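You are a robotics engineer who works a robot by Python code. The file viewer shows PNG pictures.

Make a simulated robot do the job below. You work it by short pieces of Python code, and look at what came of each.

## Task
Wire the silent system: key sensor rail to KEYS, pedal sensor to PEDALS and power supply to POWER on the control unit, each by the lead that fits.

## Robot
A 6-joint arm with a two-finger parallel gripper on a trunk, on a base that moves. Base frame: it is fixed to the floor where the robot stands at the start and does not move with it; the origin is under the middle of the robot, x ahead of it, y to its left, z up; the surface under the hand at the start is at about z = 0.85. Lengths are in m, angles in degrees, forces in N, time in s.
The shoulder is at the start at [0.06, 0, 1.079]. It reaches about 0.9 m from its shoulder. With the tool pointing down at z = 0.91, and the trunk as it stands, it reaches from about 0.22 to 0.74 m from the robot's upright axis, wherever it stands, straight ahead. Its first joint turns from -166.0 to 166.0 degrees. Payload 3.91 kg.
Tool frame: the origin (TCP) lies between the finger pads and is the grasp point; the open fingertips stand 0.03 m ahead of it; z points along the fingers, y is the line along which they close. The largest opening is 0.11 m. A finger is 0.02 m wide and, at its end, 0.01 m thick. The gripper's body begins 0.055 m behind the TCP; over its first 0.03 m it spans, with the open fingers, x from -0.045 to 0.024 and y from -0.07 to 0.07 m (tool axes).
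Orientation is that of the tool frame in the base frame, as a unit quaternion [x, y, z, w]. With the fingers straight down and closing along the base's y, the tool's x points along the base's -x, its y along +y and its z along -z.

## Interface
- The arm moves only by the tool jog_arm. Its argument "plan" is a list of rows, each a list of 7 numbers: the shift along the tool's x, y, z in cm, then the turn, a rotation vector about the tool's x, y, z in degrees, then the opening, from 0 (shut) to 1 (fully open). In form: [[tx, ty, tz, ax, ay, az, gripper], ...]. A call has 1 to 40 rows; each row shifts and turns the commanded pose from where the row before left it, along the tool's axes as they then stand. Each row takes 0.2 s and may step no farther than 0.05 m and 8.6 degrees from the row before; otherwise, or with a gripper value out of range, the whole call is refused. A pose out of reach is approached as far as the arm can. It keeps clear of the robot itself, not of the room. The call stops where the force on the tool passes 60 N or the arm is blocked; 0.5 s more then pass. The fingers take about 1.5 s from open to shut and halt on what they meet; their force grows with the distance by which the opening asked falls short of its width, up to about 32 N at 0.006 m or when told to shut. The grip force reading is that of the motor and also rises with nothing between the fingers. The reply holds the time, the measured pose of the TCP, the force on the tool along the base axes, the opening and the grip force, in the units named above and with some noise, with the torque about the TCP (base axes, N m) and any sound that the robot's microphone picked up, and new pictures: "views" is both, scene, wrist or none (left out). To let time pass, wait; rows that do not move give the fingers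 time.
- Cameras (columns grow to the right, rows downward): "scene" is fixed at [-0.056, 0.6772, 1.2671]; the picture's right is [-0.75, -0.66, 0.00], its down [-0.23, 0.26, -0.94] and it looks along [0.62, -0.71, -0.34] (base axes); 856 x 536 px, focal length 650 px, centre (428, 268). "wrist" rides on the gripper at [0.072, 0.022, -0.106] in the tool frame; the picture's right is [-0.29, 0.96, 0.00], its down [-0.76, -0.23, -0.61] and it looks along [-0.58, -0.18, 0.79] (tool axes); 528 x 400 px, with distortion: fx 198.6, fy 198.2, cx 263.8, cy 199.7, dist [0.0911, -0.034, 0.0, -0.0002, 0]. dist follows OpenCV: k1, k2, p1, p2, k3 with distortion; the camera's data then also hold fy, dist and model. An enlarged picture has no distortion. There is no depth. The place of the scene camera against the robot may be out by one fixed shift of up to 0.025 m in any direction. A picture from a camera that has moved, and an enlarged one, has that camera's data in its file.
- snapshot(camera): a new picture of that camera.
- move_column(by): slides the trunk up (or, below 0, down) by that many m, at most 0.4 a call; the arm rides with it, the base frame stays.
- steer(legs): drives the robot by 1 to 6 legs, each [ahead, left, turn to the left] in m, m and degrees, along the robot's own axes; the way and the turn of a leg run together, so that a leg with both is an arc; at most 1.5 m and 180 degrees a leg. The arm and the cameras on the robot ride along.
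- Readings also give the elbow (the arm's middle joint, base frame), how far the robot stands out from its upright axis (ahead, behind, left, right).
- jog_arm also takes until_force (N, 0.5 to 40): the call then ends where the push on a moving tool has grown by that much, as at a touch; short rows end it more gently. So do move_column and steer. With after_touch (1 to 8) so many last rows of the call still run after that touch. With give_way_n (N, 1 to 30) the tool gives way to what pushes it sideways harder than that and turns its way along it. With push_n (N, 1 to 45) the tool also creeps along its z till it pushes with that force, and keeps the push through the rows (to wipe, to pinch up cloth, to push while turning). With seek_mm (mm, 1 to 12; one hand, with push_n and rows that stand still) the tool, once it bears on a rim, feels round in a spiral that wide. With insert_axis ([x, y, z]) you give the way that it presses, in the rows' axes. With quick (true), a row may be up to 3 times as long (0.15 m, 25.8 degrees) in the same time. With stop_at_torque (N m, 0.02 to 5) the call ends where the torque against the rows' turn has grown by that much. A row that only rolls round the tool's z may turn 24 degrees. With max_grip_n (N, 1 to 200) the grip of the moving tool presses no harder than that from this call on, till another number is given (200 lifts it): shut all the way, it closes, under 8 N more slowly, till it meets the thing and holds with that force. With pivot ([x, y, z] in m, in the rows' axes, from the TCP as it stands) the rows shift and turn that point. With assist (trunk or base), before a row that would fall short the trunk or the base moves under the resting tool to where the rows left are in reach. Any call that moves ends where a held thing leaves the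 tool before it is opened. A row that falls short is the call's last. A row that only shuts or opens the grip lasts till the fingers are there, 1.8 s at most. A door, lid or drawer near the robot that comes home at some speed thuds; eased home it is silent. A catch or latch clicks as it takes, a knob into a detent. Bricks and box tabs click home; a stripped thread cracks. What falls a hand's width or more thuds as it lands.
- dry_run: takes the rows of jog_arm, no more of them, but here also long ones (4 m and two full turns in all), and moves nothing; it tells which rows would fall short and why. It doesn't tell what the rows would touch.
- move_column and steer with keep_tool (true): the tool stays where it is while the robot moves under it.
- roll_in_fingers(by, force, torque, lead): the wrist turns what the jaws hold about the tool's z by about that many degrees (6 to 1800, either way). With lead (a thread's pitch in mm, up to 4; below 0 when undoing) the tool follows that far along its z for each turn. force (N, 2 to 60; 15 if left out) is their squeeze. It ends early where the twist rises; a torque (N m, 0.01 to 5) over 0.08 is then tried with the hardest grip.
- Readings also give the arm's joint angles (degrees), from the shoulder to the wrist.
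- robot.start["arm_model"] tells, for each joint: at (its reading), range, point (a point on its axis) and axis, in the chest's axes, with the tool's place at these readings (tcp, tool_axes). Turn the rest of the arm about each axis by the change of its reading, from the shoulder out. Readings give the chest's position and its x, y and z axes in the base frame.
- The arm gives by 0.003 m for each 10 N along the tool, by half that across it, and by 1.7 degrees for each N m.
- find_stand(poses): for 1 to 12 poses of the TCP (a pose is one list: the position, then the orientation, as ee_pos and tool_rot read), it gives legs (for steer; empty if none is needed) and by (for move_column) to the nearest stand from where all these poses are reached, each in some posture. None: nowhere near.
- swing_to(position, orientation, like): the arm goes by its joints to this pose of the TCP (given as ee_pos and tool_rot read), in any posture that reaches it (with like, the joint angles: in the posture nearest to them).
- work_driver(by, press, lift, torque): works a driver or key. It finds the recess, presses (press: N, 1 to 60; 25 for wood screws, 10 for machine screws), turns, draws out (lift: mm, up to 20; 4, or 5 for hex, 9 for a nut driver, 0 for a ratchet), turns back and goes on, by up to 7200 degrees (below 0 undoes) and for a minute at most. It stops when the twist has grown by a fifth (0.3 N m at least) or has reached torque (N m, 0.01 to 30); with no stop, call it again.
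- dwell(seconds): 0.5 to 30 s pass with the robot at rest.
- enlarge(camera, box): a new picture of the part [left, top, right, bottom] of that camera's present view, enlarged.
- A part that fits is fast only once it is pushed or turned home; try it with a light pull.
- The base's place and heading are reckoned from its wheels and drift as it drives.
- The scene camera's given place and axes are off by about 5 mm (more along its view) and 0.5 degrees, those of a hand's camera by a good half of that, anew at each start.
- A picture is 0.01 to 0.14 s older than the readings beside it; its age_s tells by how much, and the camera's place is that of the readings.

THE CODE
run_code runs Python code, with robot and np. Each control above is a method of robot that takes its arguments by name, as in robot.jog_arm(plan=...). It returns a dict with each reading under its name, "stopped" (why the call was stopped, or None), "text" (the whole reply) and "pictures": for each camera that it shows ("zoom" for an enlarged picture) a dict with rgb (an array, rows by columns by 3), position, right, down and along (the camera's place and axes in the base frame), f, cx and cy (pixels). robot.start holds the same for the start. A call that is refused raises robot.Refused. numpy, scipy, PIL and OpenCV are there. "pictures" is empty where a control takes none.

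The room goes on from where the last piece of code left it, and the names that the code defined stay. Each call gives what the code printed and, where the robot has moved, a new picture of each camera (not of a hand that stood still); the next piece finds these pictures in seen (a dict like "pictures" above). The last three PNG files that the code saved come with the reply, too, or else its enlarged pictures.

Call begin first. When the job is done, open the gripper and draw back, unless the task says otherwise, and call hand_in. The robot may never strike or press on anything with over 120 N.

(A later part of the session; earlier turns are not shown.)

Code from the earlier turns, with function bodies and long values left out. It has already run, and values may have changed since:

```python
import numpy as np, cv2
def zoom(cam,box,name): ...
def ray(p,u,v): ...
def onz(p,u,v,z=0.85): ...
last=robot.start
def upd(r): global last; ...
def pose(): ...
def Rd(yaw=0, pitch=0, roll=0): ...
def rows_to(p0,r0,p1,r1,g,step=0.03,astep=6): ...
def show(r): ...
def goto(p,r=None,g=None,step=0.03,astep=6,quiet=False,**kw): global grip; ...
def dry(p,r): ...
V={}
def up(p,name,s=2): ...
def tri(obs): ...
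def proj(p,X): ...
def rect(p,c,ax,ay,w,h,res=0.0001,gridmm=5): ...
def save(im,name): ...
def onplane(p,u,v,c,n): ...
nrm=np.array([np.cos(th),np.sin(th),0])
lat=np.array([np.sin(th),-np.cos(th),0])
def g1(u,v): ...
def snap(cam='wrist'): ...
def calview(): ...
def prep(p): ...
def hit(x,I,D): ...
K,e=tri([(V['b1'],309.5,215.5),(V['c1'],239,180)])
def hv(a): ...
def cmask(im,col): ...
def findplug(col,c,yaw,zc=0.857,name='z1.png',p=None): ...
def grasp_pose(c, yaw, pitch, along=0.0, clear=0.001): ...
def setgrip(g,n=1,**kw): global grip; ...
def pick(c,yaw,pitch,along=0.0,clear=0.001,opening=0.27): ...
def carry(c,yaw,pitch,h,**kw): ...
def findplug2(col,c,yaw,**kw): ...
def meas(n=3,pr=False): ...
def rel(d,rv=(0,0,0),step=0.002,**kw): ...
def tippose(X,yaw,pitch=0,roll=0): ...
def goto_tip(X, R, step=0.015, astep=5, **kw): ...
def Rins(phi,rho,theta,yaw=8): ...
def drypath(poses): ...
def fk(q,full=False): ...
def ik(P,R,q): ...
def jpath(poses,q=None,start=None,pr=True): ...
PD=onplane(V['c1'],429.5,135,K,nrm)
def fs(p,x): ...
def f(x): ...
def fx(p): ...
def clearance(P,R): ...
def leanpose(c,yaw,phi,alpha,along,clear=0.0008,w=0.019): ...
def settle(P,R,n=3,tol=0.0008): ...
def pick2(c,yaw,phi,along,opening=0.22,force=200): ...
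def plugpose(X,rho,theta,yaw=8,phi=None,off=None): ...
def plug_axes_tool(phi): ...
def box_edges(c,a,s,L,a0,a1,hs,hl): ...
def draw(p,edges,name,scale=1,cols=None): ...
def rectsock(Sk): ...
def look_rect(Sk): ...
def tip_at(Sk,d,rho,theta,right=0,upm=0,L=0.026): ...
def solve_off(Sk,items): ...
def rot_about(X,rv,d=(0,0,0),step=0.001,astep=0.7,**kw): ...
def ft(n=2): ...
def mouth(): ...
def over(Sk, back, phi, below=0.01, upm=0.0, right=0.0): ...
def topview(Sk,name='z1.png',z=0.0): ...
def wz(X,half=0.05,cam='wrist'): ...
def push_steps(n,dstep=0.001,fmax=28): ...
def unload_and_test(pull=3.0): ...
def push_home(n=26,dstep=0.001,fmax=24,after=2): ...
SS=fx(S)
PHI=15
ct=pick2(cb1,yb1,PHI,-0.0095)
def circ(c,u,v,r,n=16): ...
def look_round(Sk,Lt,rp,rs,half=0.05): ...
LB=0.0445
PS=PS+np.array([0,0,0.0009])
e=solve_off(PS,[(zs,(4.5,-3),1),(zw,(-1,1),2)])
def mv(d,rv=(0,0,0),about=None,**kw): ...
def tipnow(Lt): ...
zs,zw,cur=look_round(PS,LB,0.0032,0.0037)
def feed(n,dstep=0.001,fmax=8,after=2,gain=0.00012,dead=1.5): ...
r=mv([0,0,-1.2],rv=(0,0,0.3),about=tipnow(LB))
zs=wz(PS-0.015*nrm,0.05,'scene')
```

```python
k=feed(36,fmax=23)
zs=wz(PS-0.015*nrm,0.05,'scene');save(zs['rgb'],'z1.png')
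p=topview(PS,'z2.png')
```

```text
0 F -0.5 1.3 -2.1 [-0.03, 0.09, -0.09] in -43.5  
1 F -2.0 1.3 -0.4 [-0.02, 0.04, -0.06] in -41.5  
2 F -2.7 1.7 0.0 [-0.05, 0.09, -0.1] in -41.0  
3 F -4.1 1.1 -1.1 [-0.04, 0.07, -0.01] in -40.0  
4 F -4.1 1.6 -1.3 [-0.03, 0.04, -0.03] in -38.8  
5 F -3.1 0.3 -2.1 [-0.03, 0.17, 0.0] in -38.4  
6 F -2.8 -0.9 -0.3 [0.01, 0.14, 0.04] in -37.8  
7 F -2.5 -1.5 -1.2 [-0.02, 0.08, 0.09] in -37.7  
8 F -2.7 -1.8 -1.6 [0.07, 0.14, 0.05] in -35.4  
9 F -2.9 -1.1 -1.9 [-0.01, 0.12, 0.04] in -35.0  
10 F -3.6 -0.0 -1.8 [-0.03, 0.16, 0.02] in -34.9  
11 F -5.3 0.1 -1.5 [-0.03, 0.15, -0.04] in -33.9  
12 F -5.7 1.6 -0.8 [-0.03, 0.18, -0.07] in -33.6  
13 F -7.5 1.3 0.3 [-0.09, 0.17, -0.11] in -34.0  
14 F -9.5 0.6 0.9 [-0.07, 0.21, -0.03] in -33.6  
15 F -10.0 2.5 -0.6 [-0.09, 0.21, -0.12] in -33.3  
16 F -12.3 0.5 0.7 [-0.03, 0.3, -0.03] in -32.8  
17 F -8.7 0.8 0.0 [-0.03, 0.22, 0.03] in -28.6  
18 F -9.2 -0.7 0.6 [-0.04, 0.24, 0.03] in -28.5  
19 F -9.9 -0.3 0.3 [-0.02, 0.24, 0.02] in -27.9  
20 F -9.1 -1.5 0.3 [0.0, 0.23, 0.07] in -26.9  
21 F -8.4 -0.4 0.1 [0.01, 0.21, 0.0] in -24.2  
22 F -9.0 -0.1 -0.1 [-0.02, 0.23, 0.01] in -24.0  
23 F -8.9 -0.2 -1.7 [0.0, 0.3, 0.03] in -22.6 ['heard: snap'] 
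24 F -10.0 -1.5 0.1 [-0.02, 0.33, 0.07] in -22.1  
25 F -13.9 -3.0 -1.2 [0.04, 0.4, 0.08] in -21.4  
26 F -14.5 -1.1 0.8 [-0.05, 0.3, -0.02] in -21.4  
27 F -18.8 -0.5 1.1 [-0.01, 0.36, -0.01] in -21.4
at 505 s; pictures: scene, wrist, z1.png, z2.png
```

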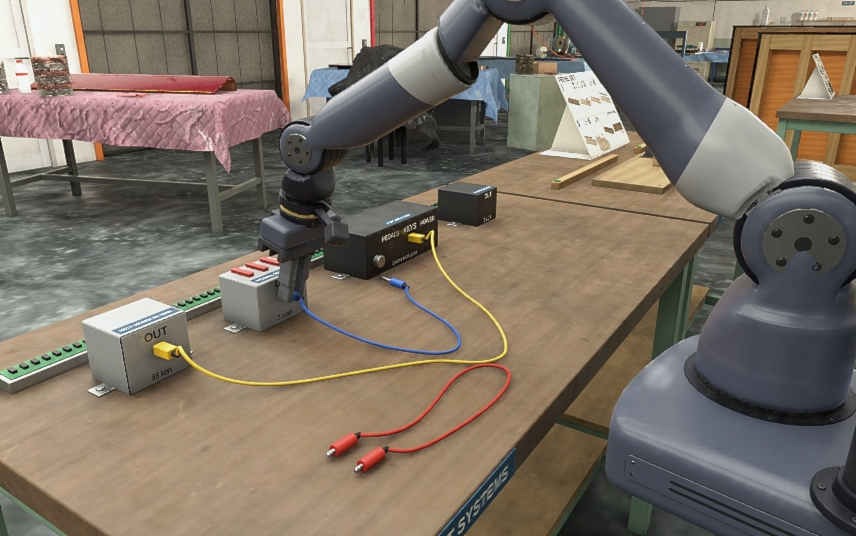

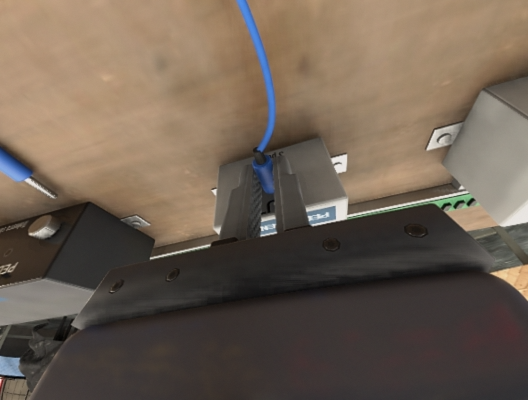

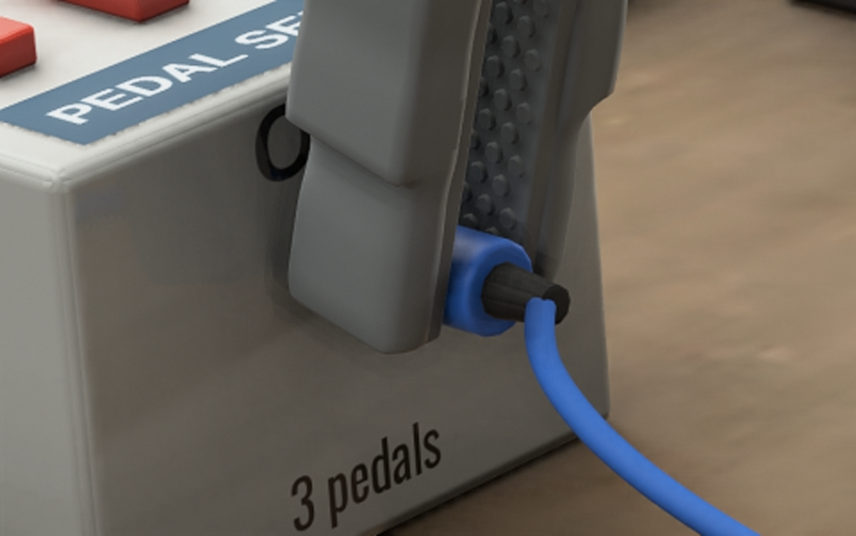

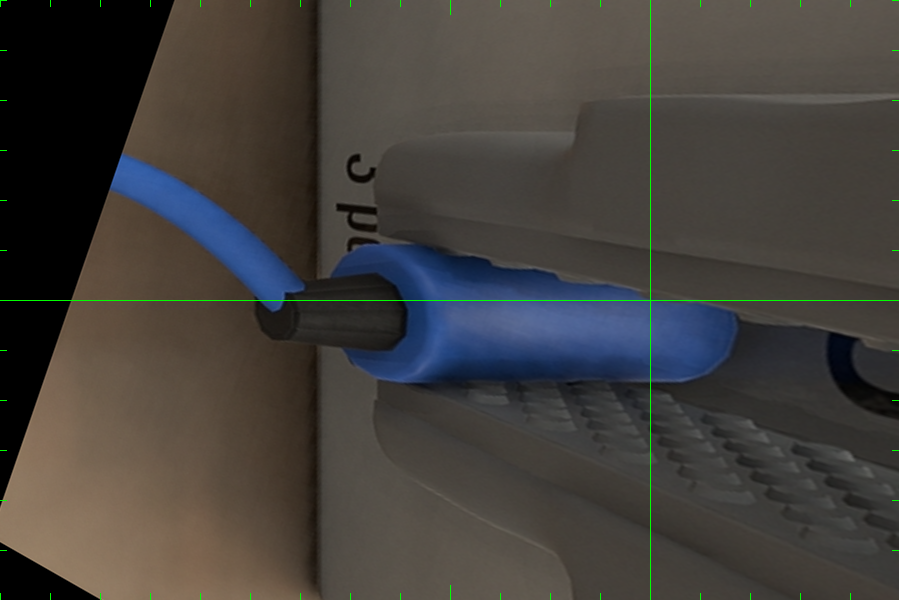

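```python
unload_and_test(2.5)
r=setgrip(0.28,3)
r=rel([0,0,0.05]-0.006*nrm,step=0.006,until_force=3);show(r)
zs=wz(PS-0.015*nrm,0.05,'scene');save(zs['rgb'],'z2.png')
g2_=onz(SS,398,284,0.857);t2=onz(SS,382,277,0.857);yg=np.degrees(np.arctan2(*(t2-g2_)[[1,0]]));print(g2_,t2,yg)
r=goto([0.61,0.10,0.99],Rd(8,15),quiet=True)
r=goto([g2_[0]-0.01,g2_[1],0.98],Rd(yg,15),quiet=True)
r=carry(g2_,yg,15,0.04,g=0.3)
cb2,yb2,p=findplug2('blue',g2_,yg)
```

```text
0 F in -15.5 in -21.4 [] | 1 F in -11.3 in -21.4 [] | 2 F in -9.6 in -21.5 [] | 3 F in -7.8 in -21.5 [] | 4 F in -6.5 in -21.5 [] | 5 F in -4.4 in -21.6 [] | 6 F in -2.6 in -21.6 [] | 7 F in 4.5 in -21.8 [] | 
F in/right/up 4.5 1.3 -5.7  T about in/right/up -0.02 -0.19 -0.03 p [0.6488, 0.1653, 0.9205]
F in/right/up -4.6 0.1 -3.3  T about in/right/up -0.02 -0.22 0.00 p [0.6489, 0.1652, 0.9207]
t 517.8 stop None p [0.6424, 0.164, 0.971] F [-0.5, 0.0, 0.3] T [-0.01, 0.01, 0.02] w 0.0313 gf 0.0
   ypr [  8.09 -16.14   0.13] J [-16.5, 49.3, 0.0, 66.1, -2.8, 48.5, 9.9]
[ 0.636  -0.0359  0.857 ] [ 0.6791 -0.0413  0.857 ] -7.120135670255904
t 521.5 stop None p [0.6253, -0.0372, 0.9217] F [0.0, 0.5, -0.5] T [0.03, 0.02, 0.02] w 0.0332 gf 0.1
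   ypr [ -7.16 -15.21  -0.09] J [3.4, 49.0, 0.0, 76.4, -1.7, 39.3, 4.9]
blue centre [ 0.6393 -0.0388  0.857 ] yaw -2.4 size mm 32.2 13.6
at 522 s; pictures: scene, wrist, z2.png, z1.png
```

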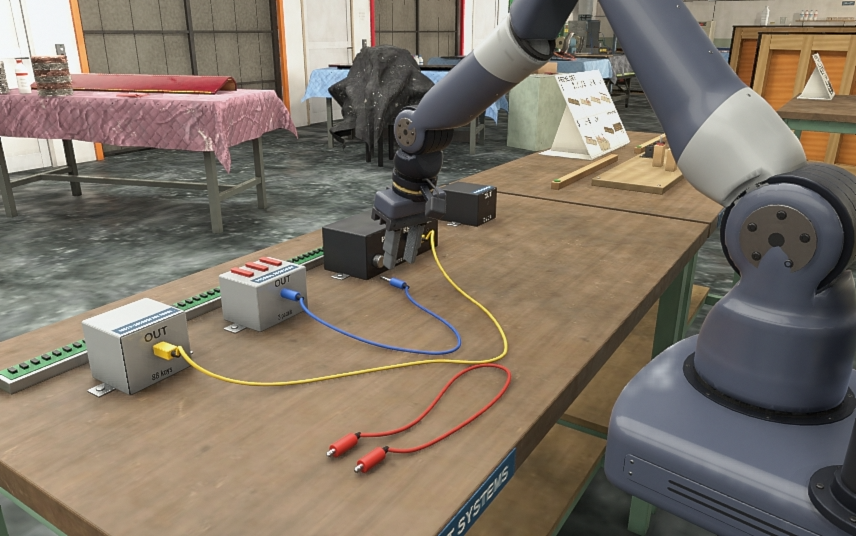

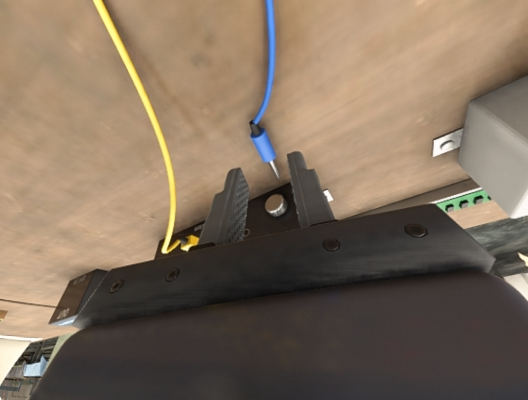

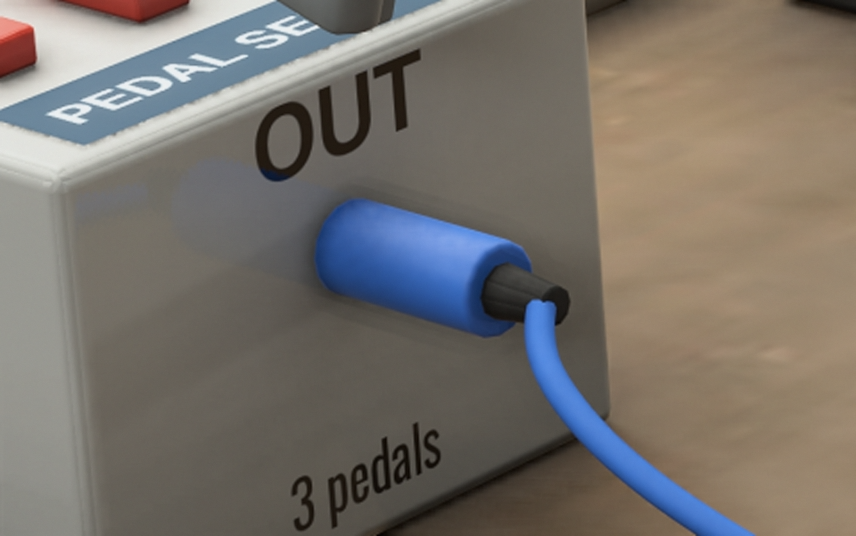

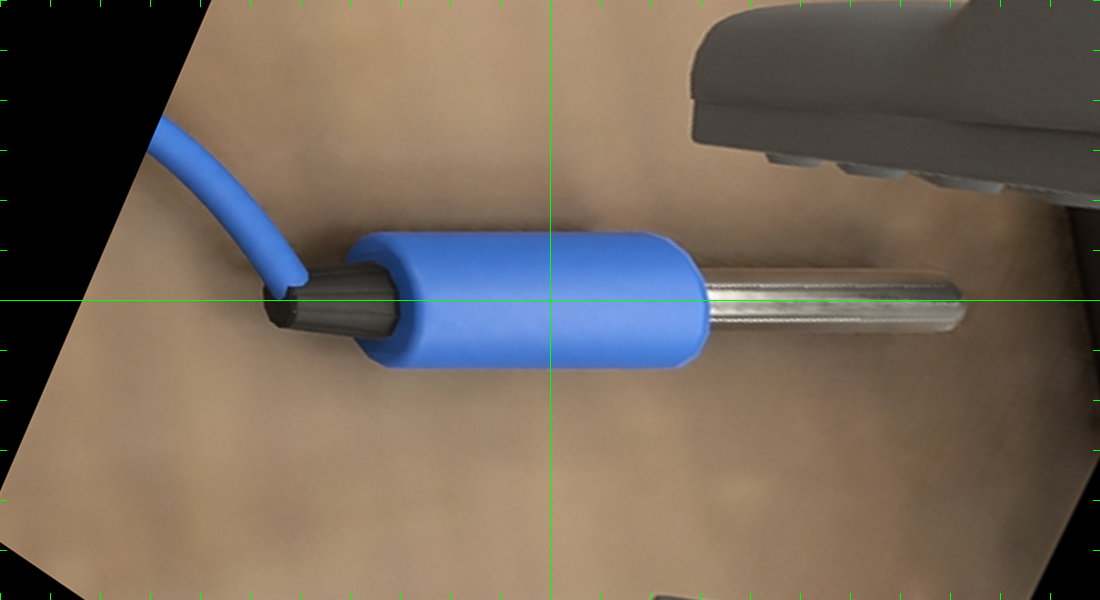

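```python
cb2=cb2-0.0028*hv(yb2)
PHI=15
ct=pick2(cb2,yb2,PHI,-0.0095)
r=rel([0,0,0.003]-0.004*nrm,step=0.002)
r=rel([0,0,0.003]-0.022*nrm,step=0.006)
PD[2]=0.8947
P,R=tip_at(PD,-0.014,0,0,right=-0.009,L=LB)
r=goto(P-0.02*nrm,R,step=0.008,astep=3,quiet=True)
r=goto(P,R,step=0.004,until_force=3)
zs,zw,cur=look_round(PD,LB,0.0032,0.0037)
```

```text
body to face 0.0493 to bench 0.0785; cam to face 0.1397 to bench 0.0936; 
settle 1 err mm [0.1 0.7 0.2] deg [ 0.17 -0.06 -0.14]
settle 2 err mm [-0.   1.1 -1.3] deg [-0.18  0.06 -0.07]
t 532.3 stop stopped in row 10: the force on the tool changed by as much as was asked; the commanded pose now lies on the row's line, as far along as the tool got p [0.6292, -0.0394, 0.8817] F [0.0, -0.5, -0.6] T [0.0, 0.01, 0.0] w 0.0242 gf 0.0
   ypr [ -2.34 -14.94   0.19] J [4.3, 53.9, 0.0, 75.7, 1.4, 35.4, -3.1]
t 534.1 stop None p [0.6288, -0.0392, 0.8819] F [0.9, -0.3, 0.7] T [0.0, -0.02, 0.0] w 0.0121 gf 32.0
   ypr [ -2.09 -15.06   0.04] J [4.2, 53.8, 0.0, 75.9, 0.9, 35.2, -2.6]
target [ 0.6289 -0.0384  0.8821]
centre in tool [-0.0009  0.0008  0.026 ]
t 539.7 stop None p [0.6398, -0.0948, 0.9179] F [0.7, 0.5, 0.5] T [0.0, -0.01, -0.03] w 0.0121 gf 32.4
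   ypr [  7.72 -14.99   0.26] J [11.0, 52.4, 0.0, 70.5, 7.4, 43.1, -23.5]
tip rel socket mm in/right/up [-14.9  -6.9  -1.6] axis in/right/up [ 1.      0.0038 -0.0001]
scene px: socket [296.5 234. ] tip [344.8 270. ]  wrist px(2x): socket [584.  616.8] back centre [405.3 -32.9] boot end [ 353.7 -158.5]
at 540 s; pictures: scene, wrist, z1.png, z2.png, z3.png
```

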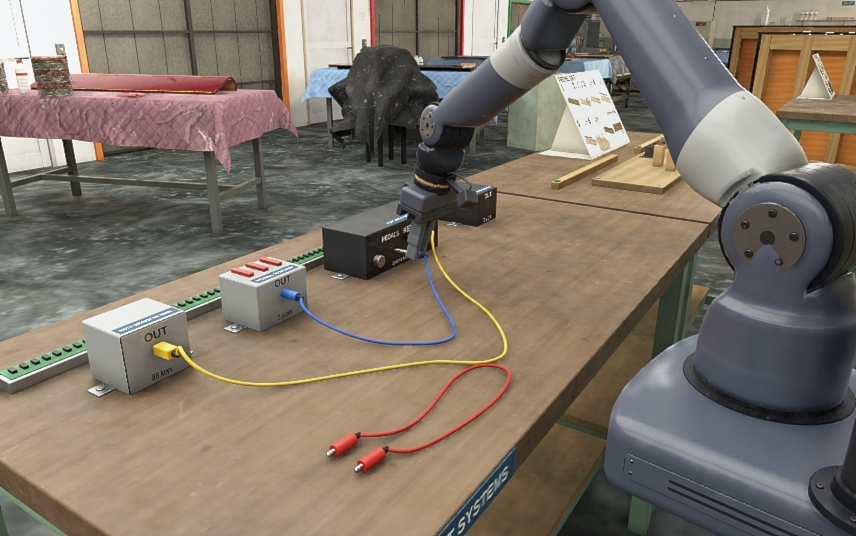

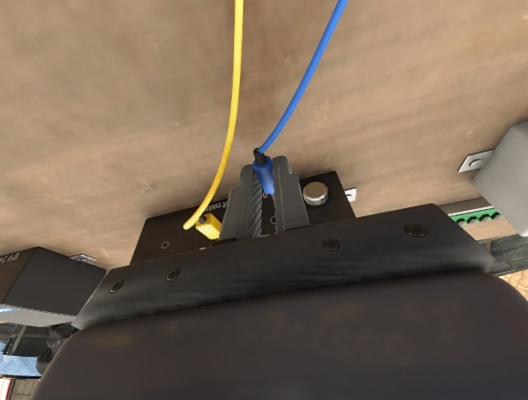

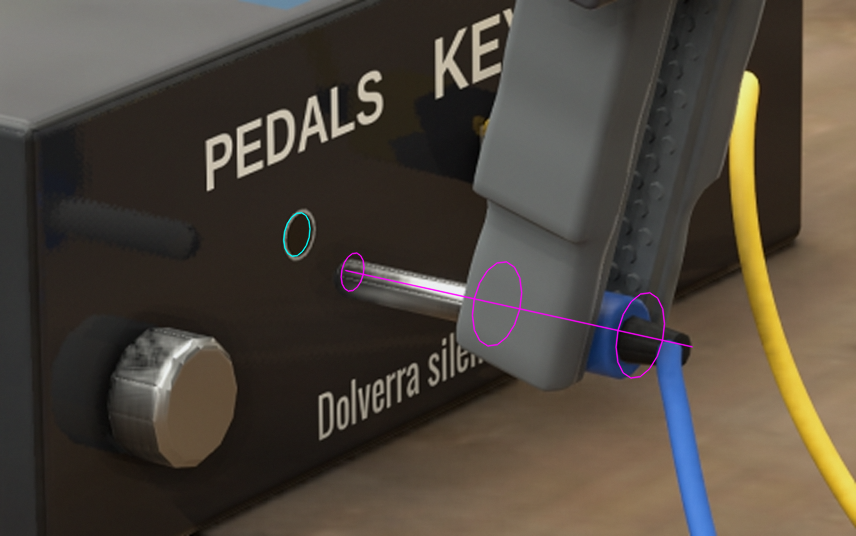

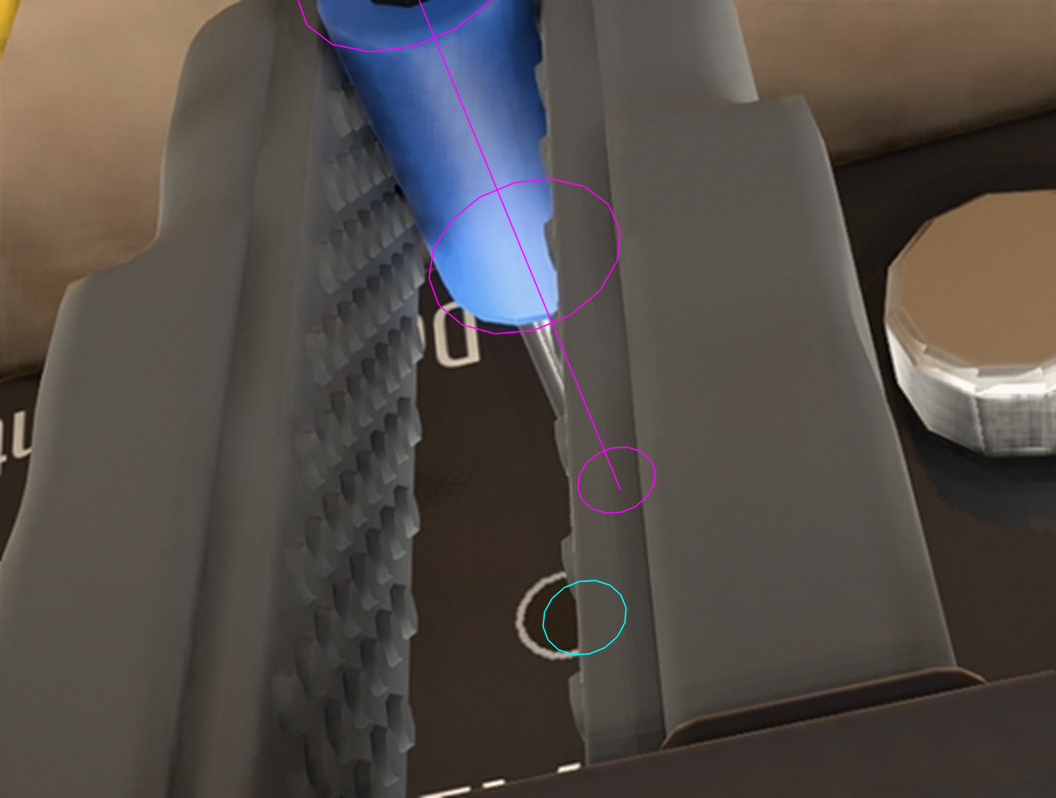

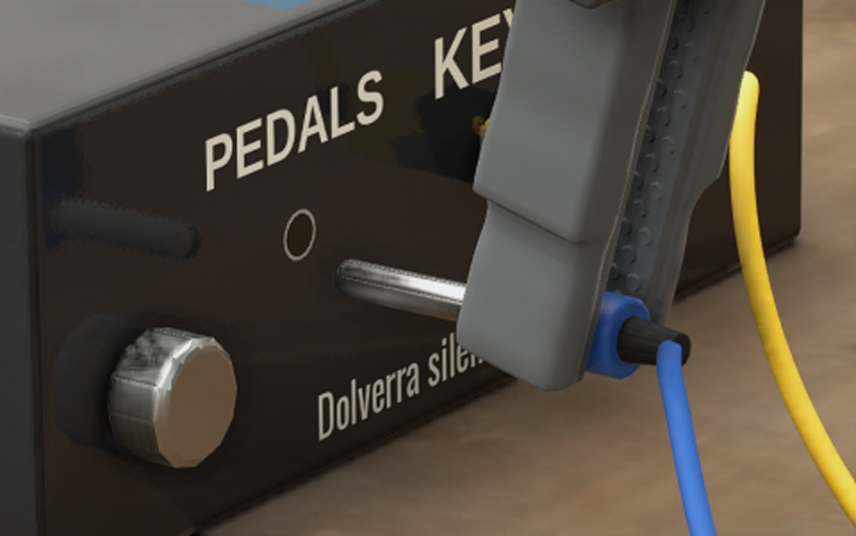

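```python
e=solve_off(PD,[(zs,(11,-5.5),1),(zw,(-23,2),2)])
cur=cur-e;print('tip now',cur)
r=mv(np.array([-2.5,0,0])-cur,rv=lat*0.6+np.array([0,0,0.2]),about=tipnow(LB),until_force=2.5);show(r)
zs,zw,cur=look_round(PD,LB,0.0032,0.0037)
```

```text
socket offset mm in/right/up [-1.04  1.82  0.52] res [0.07 0.13 0.04 0.14]
tip now [-13.8375  -8.7307  -2.1353]
t 543.1 stop None p [0.6521, -0.1015, 0.9201] F [0.4, 0.3, 0.1] T [0.0, -0.03, 0.03] w 0.0121 gf 32.3
   ypr [  8.35 -15.3   -0.2 ] J [11.4, 53.9, 0.0, 67.2, 7.0, 44.7, -24.1]
tip rel socket mm in/right/up [-3.6  1.1  0.9] axis in/right/up [ 1.     -0.0053  0.0053]
scene px: socket [317.9 255.4] tip [339.3 252.5]  wrist px(2x): socket [633.4 575. ] back centre [403.3  54.9] boot end [353.1 -67.3]
at 544 s; pictures: scene, wrist, z1.png, z2.png, z3.png
```

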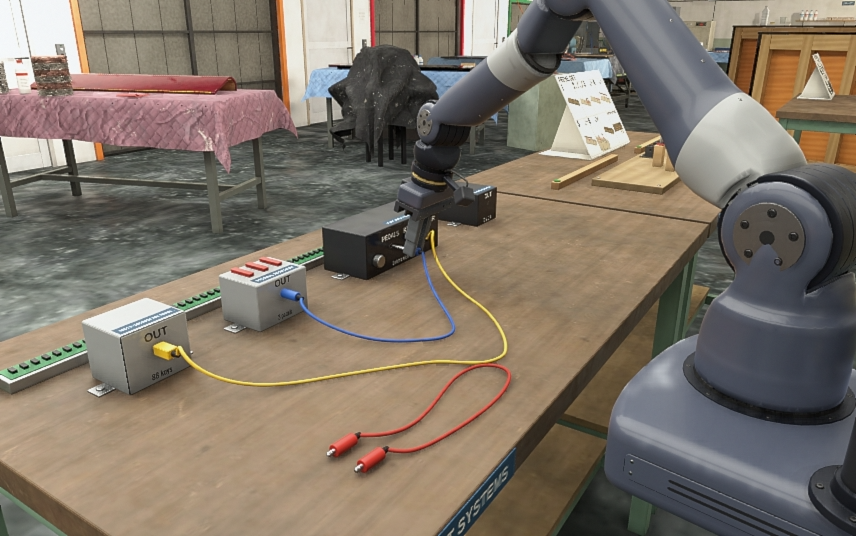

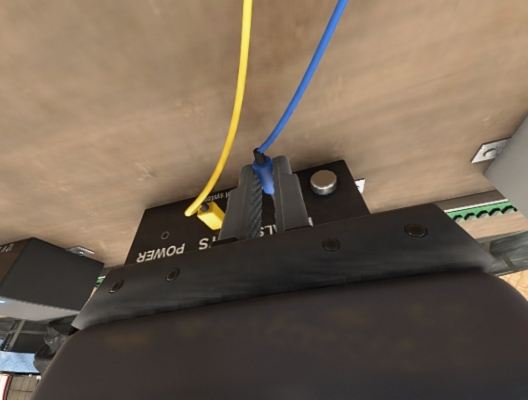

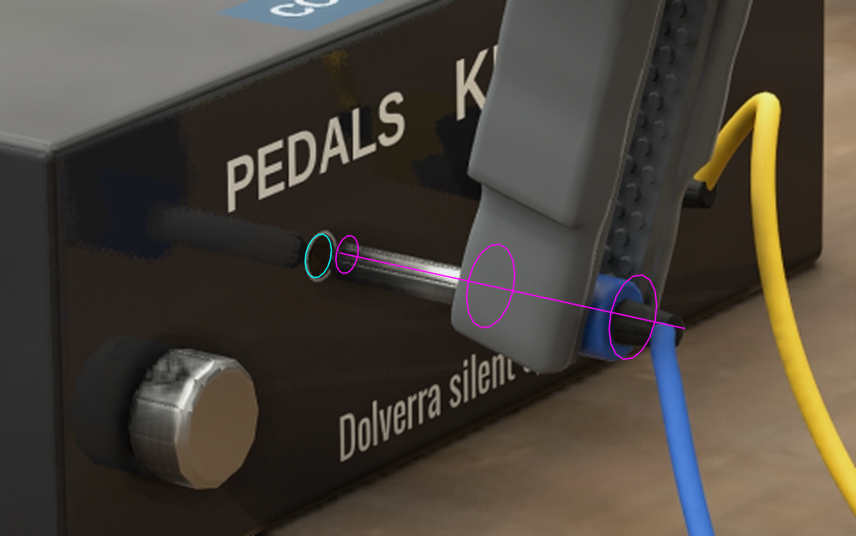

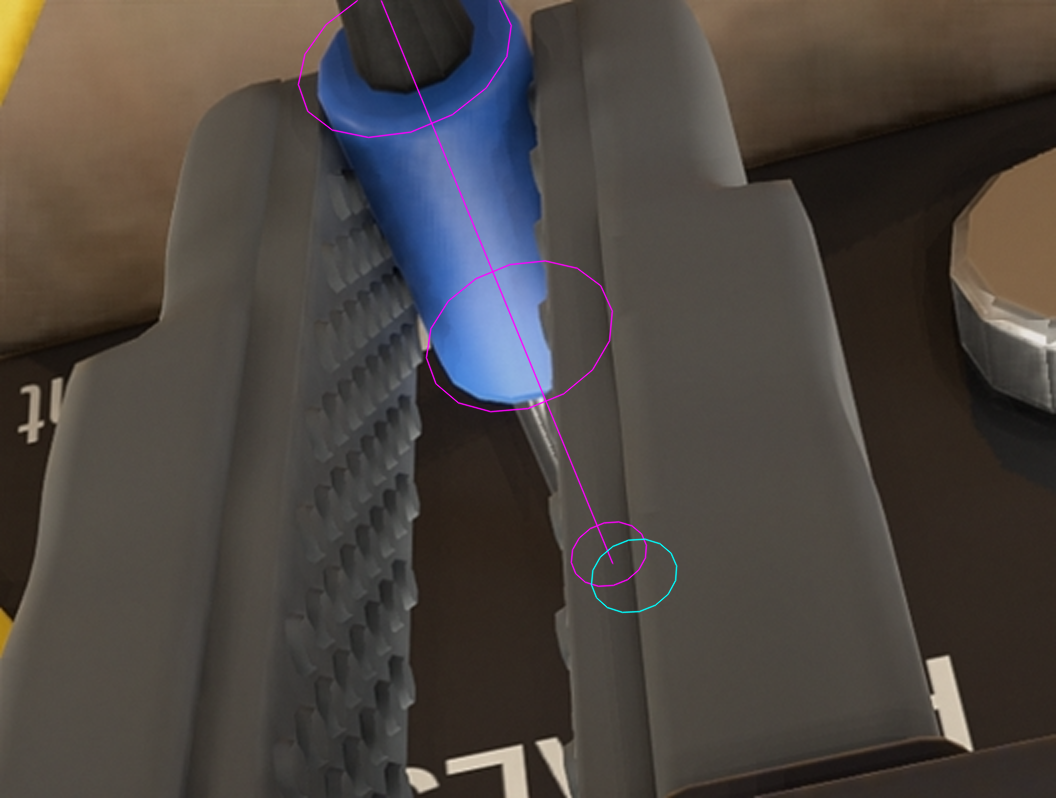

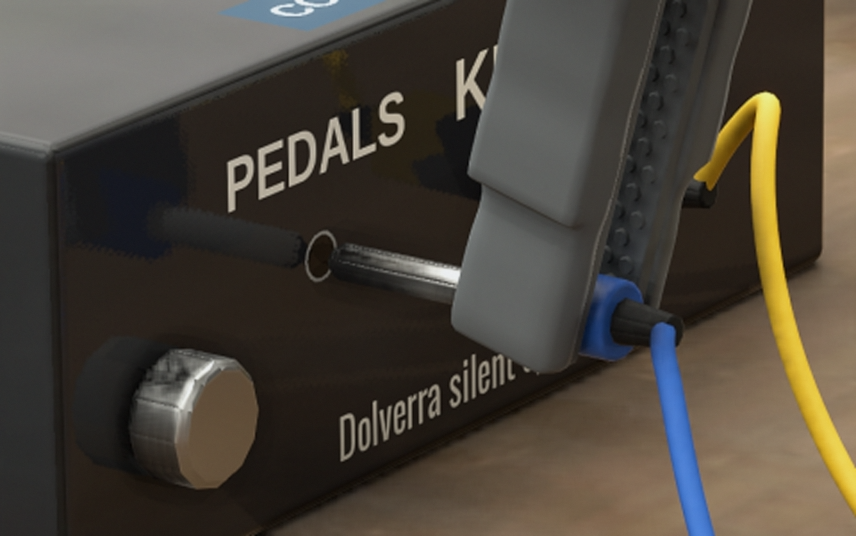

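```python
k=feed(12,fmax=6)
F=np.array(last['wrist_force'])
if -F@nrm<5:
    k=feed(36,fmax=23)
zs=wz(PD-0.015*nrm,0.05,'scene');save(zs['rgb'],'z1.png')
```

```text
0 F 0.6 0.3 -1.0 [-0.01, -0.01, -0.01] in -54.6  
1 F -0.5 0.1 0.1 [0.03, 0.01, 0.0] in -53.3  
2 F -0.2 0.4 0.3 [-0.01, -0.02, 0.01] in -52.2  
3 F -0.8 -0.4 -0.8 [0.01, -0.01, 0.02] in -52.6  
4 F 0.1 -0.2 -0.1 [0.02, 0.02, -0.03] in -50.5  
5 F 0.4 0.4 0.6 [0.01, -0.01, -0.04] in -49.1  
6 F 0.1 0.2 0.6 [-0.04, -0.01, -0.03] in -48.5  
7 F -0.4 -0.6 0.0 [-0.02, -0.02, -0.04] in -48.3  
8 F 0.0 0.6 -0.3 [-0.01, 0.0, -0.03] in -46.7  
9 F 0.4 2.1 0.0 [-0.01, 0.01, -0.08] in -45.2  
10 F -0.2 2.7 -1.3 [-0.08, 0.05, -0.08] in -45.2  
11 F -1.1 2.3 -0.3 [-0.06, 0.07, -0.1] in -42.5  
0 F -1.8 2.2 -2.5 [-0.07, 0.07, -0.12] in -42.5  
1 F -3.4 0.6 0.2 [-0.03, 0.06, -0.06] in -41.4  
2 F -2.0 2.1 -0.2 [-0.09, 0.05, -0.12] in -41.5  
3 F -3.8 2.1 0.0 [-0.07, 0.12, -0.08] in -41.3  
4 F -4.7 1.8 0.7 [-0.04, 0.18, -0.1] in -40.9  
5 F -3.3 1.0 -2.1 [-0.04, 0.15, -0.04] in -38.8  
6 F -3.1 0.1 -0.6 [-0.03, 0.09, -0.01] in -38.6  
7 F -2.5 2.2 -1.3 [-0.01, 0.11, -0.08] in -36.8  
8 F -3.1 1.2 -0.5 [-0.04, 0.1, -0.03] in -35.5  
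9 F -5.6 0.7 -1.1 [0.0, 0.15, 0.02] in -34.6  
10 F -6.2 -0.4 -0.8 [-0.06, 0.21, -0.02] in -34.5  
11 F -8.0 -0.7 -0.1 [0.01, 0.18, 0.04] in -33.9  
12 F -8.9 -0.4 0.5 [-0.04, 0.21, 0.06] in -33.5  
13 F -9.5 -0.0 -1.1 [-0.03, 0.26, 0.03] in -34.3  
14 F -11.2 -0.9 -0.5 [0.0, 0.3, -0.01] in -33.7  
15 F -9.5 -0.1 -1.2 [-0.02, 0.29, -0.02] in -28.8  
16 F -9.3 -0.4 -1.4 [-0.01, 0.29, -0.01] in -28.8  
17 F -8.4 1.4 -1.5 [-0.03, 0.27, -0.03] in -29.4  
18 F -8.6 3.5 -1.5 [-0.1, 0.27, -0.1] in -26.4  
19 F -6.9 0.9 -1.4 [-0.06, 0.27, -0.02] in -25.8  
20 F -9.4 0.7 -0.7 [-0.04, 0.26, -0.04] in -24.7  
21 F -8.8 0.4 -1.0 [-0.03, 0.27, -0.02] in -24.6  
22 F -9.1 -1.0 -1.0 [-0.02, 0.25, -0.04] in -22.2 ['heard: snap'] 
23 F -9.1 1.5 -4.0 [-0.09, 0.35, -0.02] in -21.8  
24 F -11.1 -2.2 -1.3 [-0.04, 0.31, -0.01] in -21.7  
25 F -12.4 -0.4 -1.2 [0.0, 0.33, 0.0] in -21.7  
26 F -16.1 -1.1 0.6 [-0.03, 0.33, -0.03] in -22.4
at 568 s; pictures: scene, wrist, z1.png
```

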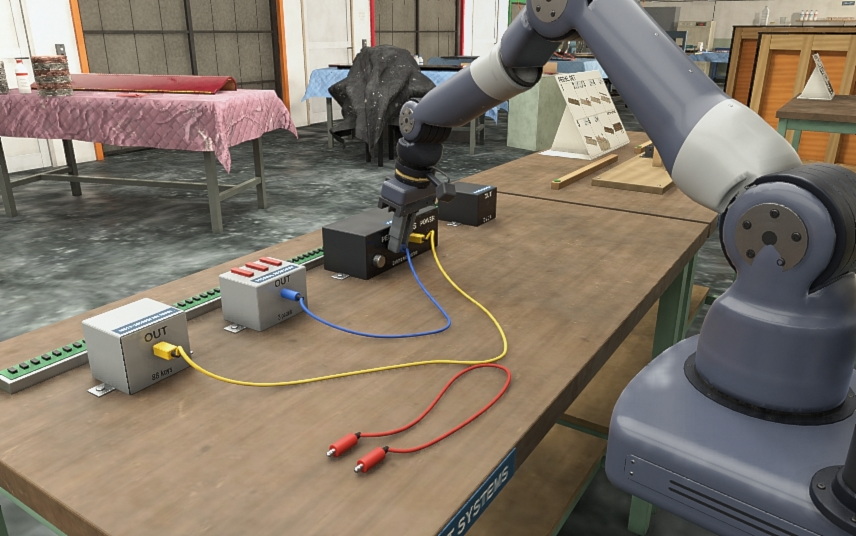

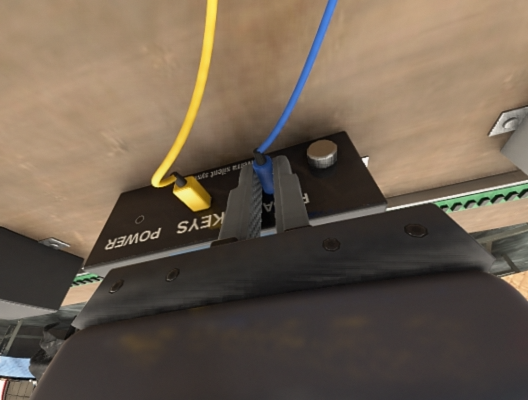

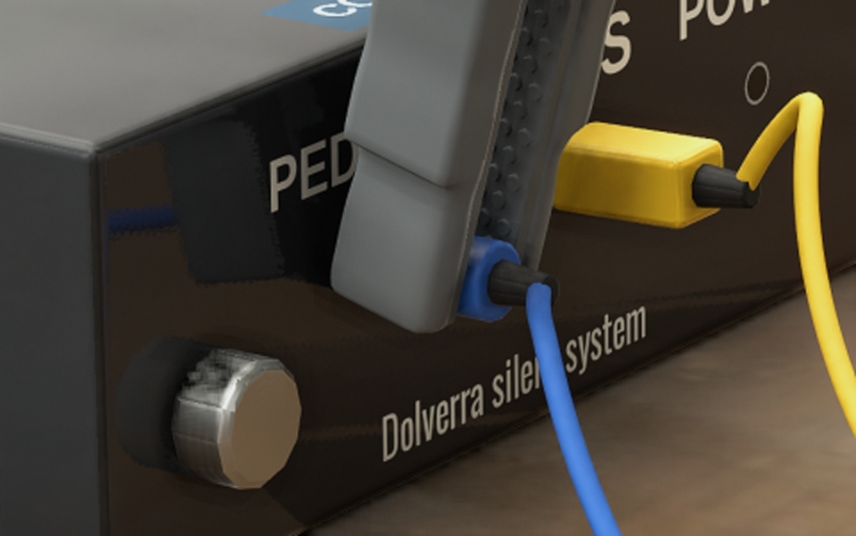

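```python
unload_and_test(2.0)
r=setgrip(0.2,3)
r=rel([0,0,0.05]-0.006*nrm,step=0.006,until_force=3);show(r)
zs=wz(PD-0.015*nrm,0.06,'scene');save(zs['rgb'],'z2.png')
r=goto([0.62,-0.08,1.03],Rd(8,15),quiet=True)
r=goto([0.40,0.08,1.0],Rd(50,0),quiet=True)
r=goto([0.35,0.12,0.96],Rd(93,0),g=0.6)
upd(robot.dwell(seconds=0.5))
pw=fx(snap());V['rl']=pw
save(rect(pw,[0.35,0.12,0.852],[0,-1,0],[-1,0,0],0.3,0.24,res=0.0003,gridmm=10),'z1.png')
```

```text
0 F in -14.5 in -22.4 [] | 1 F in -9.3 in -22.5 [] | 2 F in -9.2 in -22.5 [] | 3 F in -9.1 in -22.5 [] | 4 F in -6.2 in -22.5 [] | 5 F in -1.7 in -22.6 [] | 6 F in 1.0 in -22.7 [] | 7 F in 2.1 in -22.7 [] | 
F in/right/up 3.1 -2.2 -4.0  T about in/right/up 0.07 -0.17 0.07 p [0.6845, -0.0956, 0.9203]
F in/right/up -5.4 -2.9 -2.7  T about in/right/up 0.05 -0.17 0.06 p [0.6847, -0.0956, 0.9205]
t 580.1 stop None p [0.6802, -0.0999, 0.9708] F [-1.2, -0.2, 0.6] T [0.01, -0.01, 0.0] w 0.0224 gf 0.1
   ypr [  8.43 -15.46   0.13] J [10.8, 53.2, 0.0, 58.4, 6.4, 53.8, -22.3]
t 586.3 stop None p [0.3493, 0.1171, 0.9567] F [0.2, 0.2, 0.3] T [0.0, -0.01, 0.0] w 0.0657 gf 0.0
   ypr [93.4   0.24  0.09] J [-22.1, 21.4, 0.0, 115.8, -0.2, 42.8, -71.0]
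at 587 s; pictures: scene, wrist, z2.png, z1.png
```

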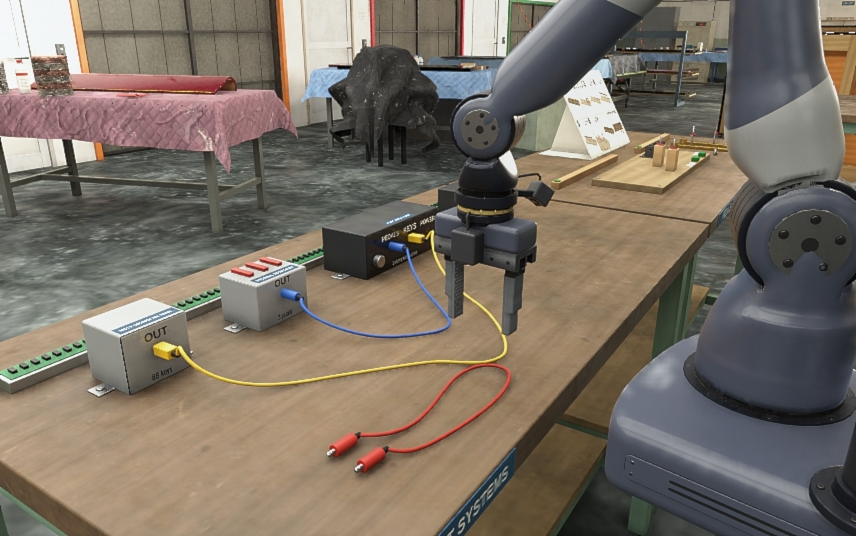

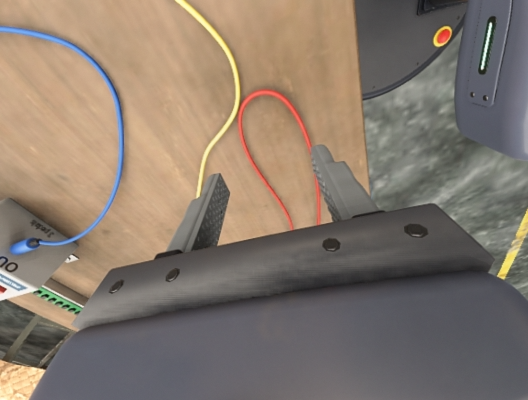

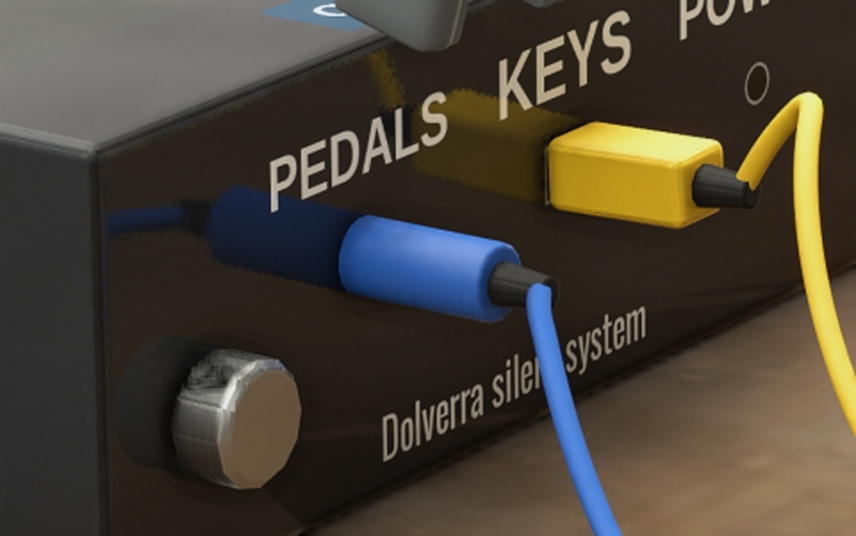

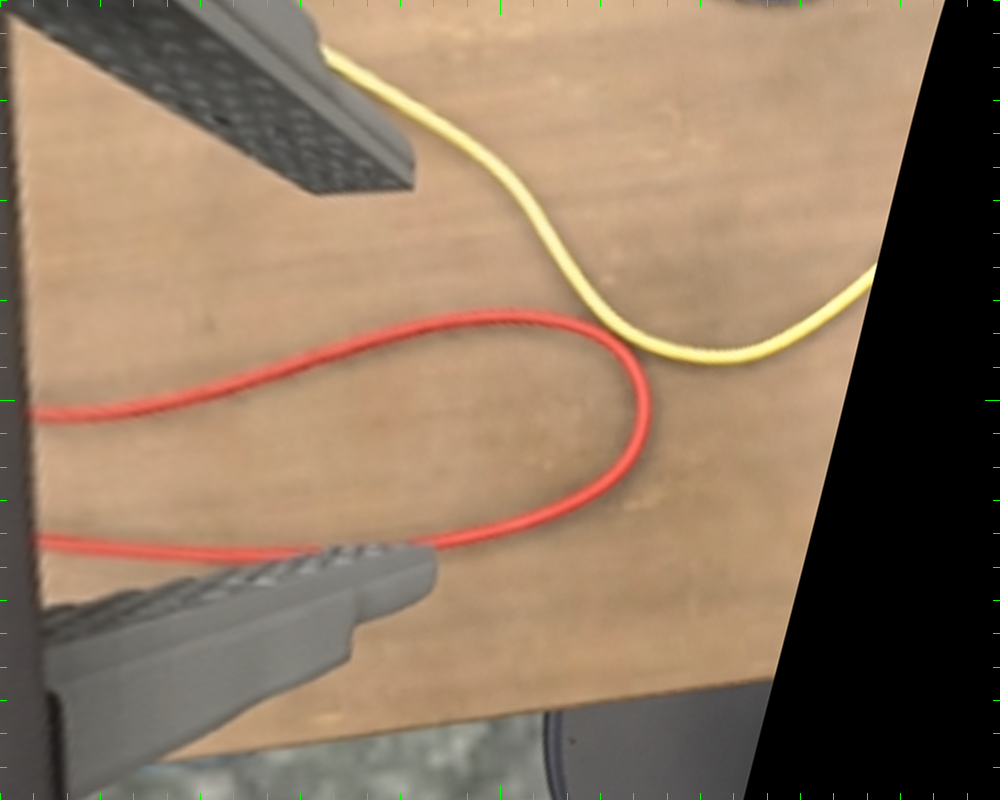

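```python
ca=np.array([0.332,0.0816,0.852])
r=goto([0.34,0.09,0.97],Rd(-32,0),g=0.18,quiet=True)
P,R=grasp_pose(ca,-32,0,0,0.0005)
r=goto(P+[0,0,0.02],R,step=0.01)
upd(robot.dwell(seconds=0.5))
pz=wz(ca,0.05);im=rect(pz,ca,hv(-32),hv(-122),0.09,0.07);cv2.line(im,(0,350),(900,350),(0,255,0),1);cv2.line(im,(450,0),(450,700),(0,255,0),1);save(im,'z1.png')
poses=[(np.array(x),Rd(y,0)) for x,y in [([0.34,0.12,1.0],-32),([0.35,0.2,1.14],-32),([0.35,0.26,1.25],-32),([0.44,0.0,1.26],-45),([0.53,-0.26,1.25],-62),([0.52,-0.28,1.15],-62),([0.47,-0.39,1.04],-62),([0.43,-0.47,0.885],-62)]]
jpath(poses);drypath(poses)
```

```text
t 593.4 stop None p [0.3324, 0.0822, 0.8987] F [-0.1, -0.9, -1.0] T [0.0, -0.01, 0.0] w 0.0196 gf 0.0
   ypr [-31.8   -0.03  -0.11] J [-16.7, 28.7, 0.0, 122.5, -0.3, 28.7, 48.8]
[-23.  14.   0. 115.   0.  51.  55.] err 0.000 maxstep 8.0 max|j5,j6,j7| [ 0. 51. 55.] min|j6| 29.0
[-35.   9.   0.  93.   0.  78.  67.] err 0.000 maxstep 6.0 max|j5,j6,j7| [ 0. 78. 67.] min|j6| 51.0
[-42.  13.   0.  70.   0.  97.  74.] err 0.000 maxstep 6.0 max|j5,j6,j7| [ 0. 97. 74.] min|j6| 78.0
[ 0. 11.  0. 70.  0. 99. 45.] err 0.000 maxstep 5.0 max|j5,j6,j7| [ 0. 99. 74.] min|j6| 97.0
[ 29.  39.   0.  33.   0. 108.  33.] err 0.000 maxstep 7.0 max|j5,j6,j7| [  0. 108.  45.] min|j6| 99.0
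[31. 38.  0. 52.  0. 90. 31.] err 0.000 maxstep 8.0 max|j5,j6,j7| [  0. 108.  33.] min|j6| 90.0
[44. 47.  0. 56.  0. 77. 18.] err 0.000 maxstep 3.0 max|j5,j6,j7| [ 0. 90. 31.] min|j6| 77.0
[52. 63.  0. 54.  0. 63. 10.] err 0.000 maxstep 4.0 max|j5,j6,j7| [ 0. 77. 18.] min|j6| 63.0
16 every row is in reach
at 594 s; pictures: scene, wrist, z1.png
```

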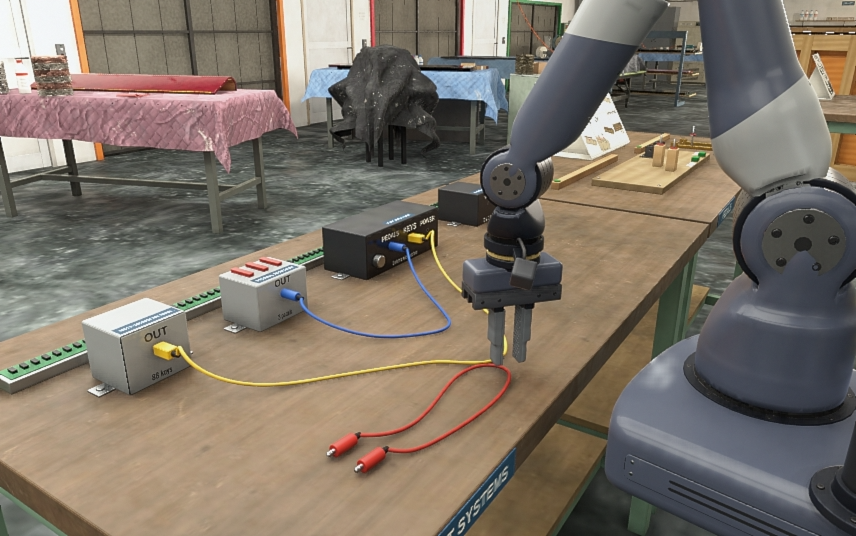

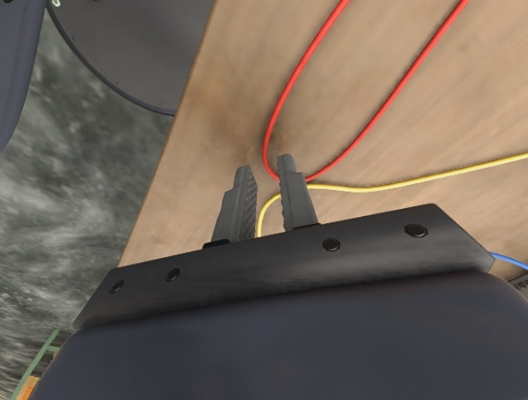

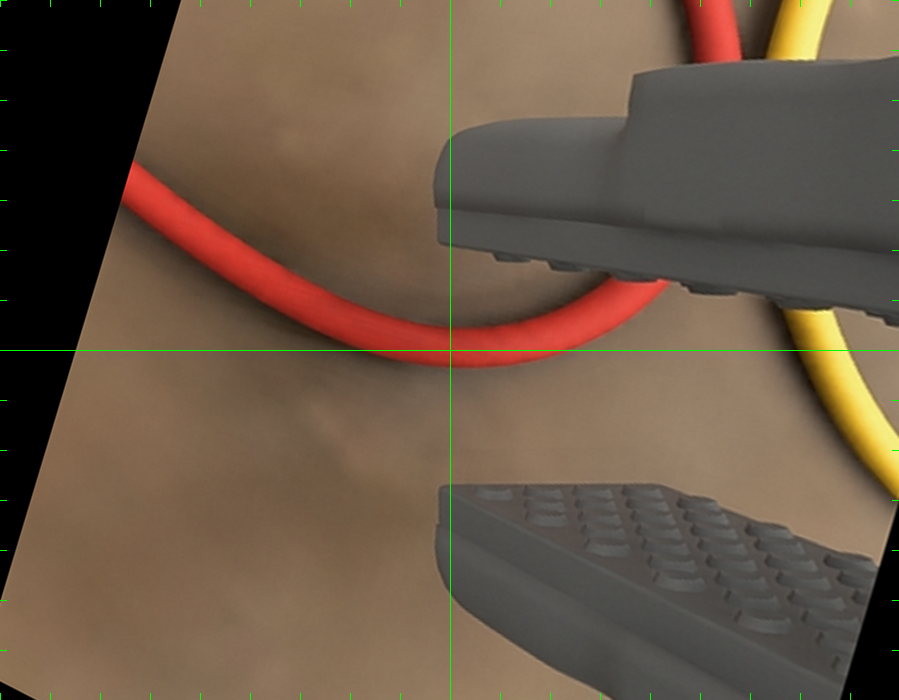

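```python
r=rel([0,0,-0.013]+0.0007*hv(58),step=0.003,until_force=3)
r=rel([0,0,-0.009],step=0.0007,until_force=2);show(r)
r=setgrip(0.0,6,max_grip_n=16);show(r)
r=rel([0,0.005,0.04],step=0.006);show(r)
pz=wz(pose()[0]+[0,0,-0.028],0.04);save(pz['rgb'],'z1.png')
```

```text
t 598.0 stop stopped in row 11: the force on the tool changed by as much as was asked; the commanded pose now lies on the row's line, as far along as the tool got p [0.3329, 0.0831, 0.8796] F [0.0, 0.2, 1.1] T [0.04, -0.02, 0.03] w 0.0194 gf 0.4
   ypr [-31.8   -0.03  -0.11] J [-16.9, 32.4, 0.0, 122.7, -0.3, 24.8, 48.9]
t 600.2 stop None p [0.3331, 0.0831, 0.8796] F [1.5, -0.1, 2.2] T [-0.04, -0.04, 0.02] w 0.0034 gf 17.5
   ypr [-32.16   0.33  -0.1 ] J [-16.7, 32.4, 0.0, 122.6, 0.4, 25.1, 48.5]
t 602.1 stop None p [0.3308, 0.0874, 0.9195] F [0.4, -0.3, -0.2] T [0.03, 0.03, -0.01] w 0.0034 gf 17.0
   ypr [-32.16   0.33  -0.1 ] J [-17.8, 24.7, 0.0, 121.8, 0.3, 33.6, 49.7]
at 602 s; pictures: scene, wrist, z1.png
```

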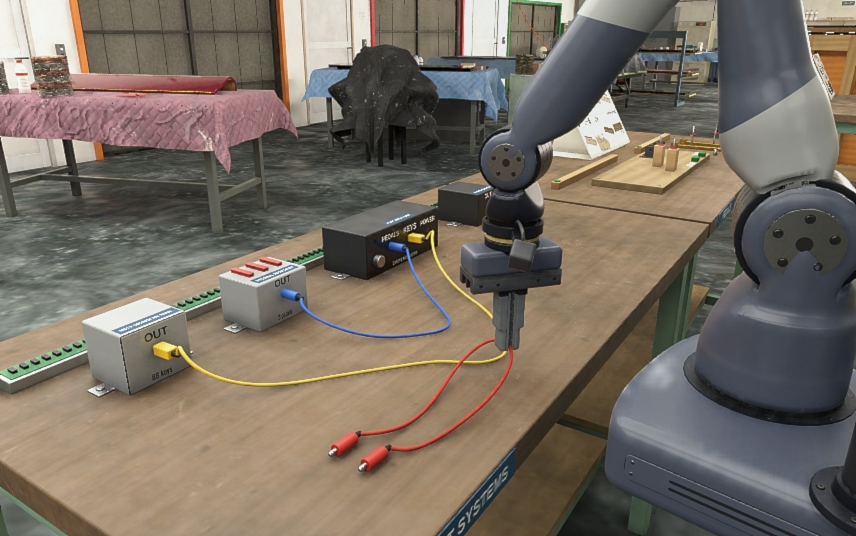

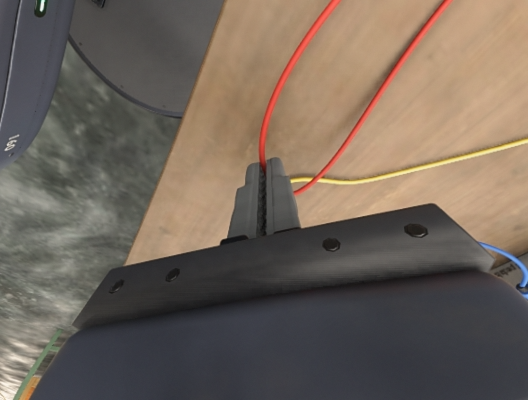

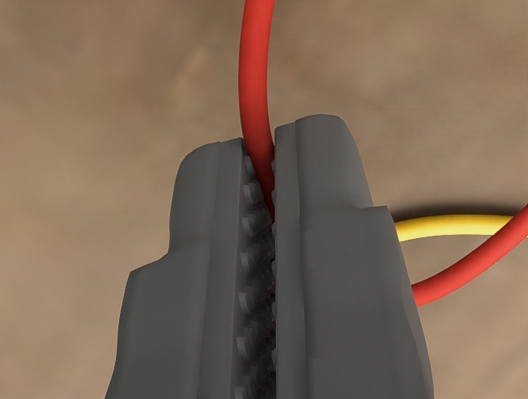

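```python
for P,R in poses[:2]:
    r=goto(P,R,step=0.012,quiet=True)
r=goto([0.35,0.26,1.21],Rd(-32,0),step=0.010)
pz=wz(pose()[0]+[0,0,-0.028],0.04);save(pz['rgb'],'z1.png')
```

```text
t 609.7 stop None p [0.35, 0.2616, 1.2108] F [-0.4, 0.2, -0.3] T [-0.04, 0.01, 0.0] w 0.0034 gf 17.5
   ypr [-31.69  -0.27   0.31] J [-42.0, 12.7, 0.0, 76.3, -0.1, 90.7, 73.7]
at 610 s; pictures: scene, wrist, z1.png
```

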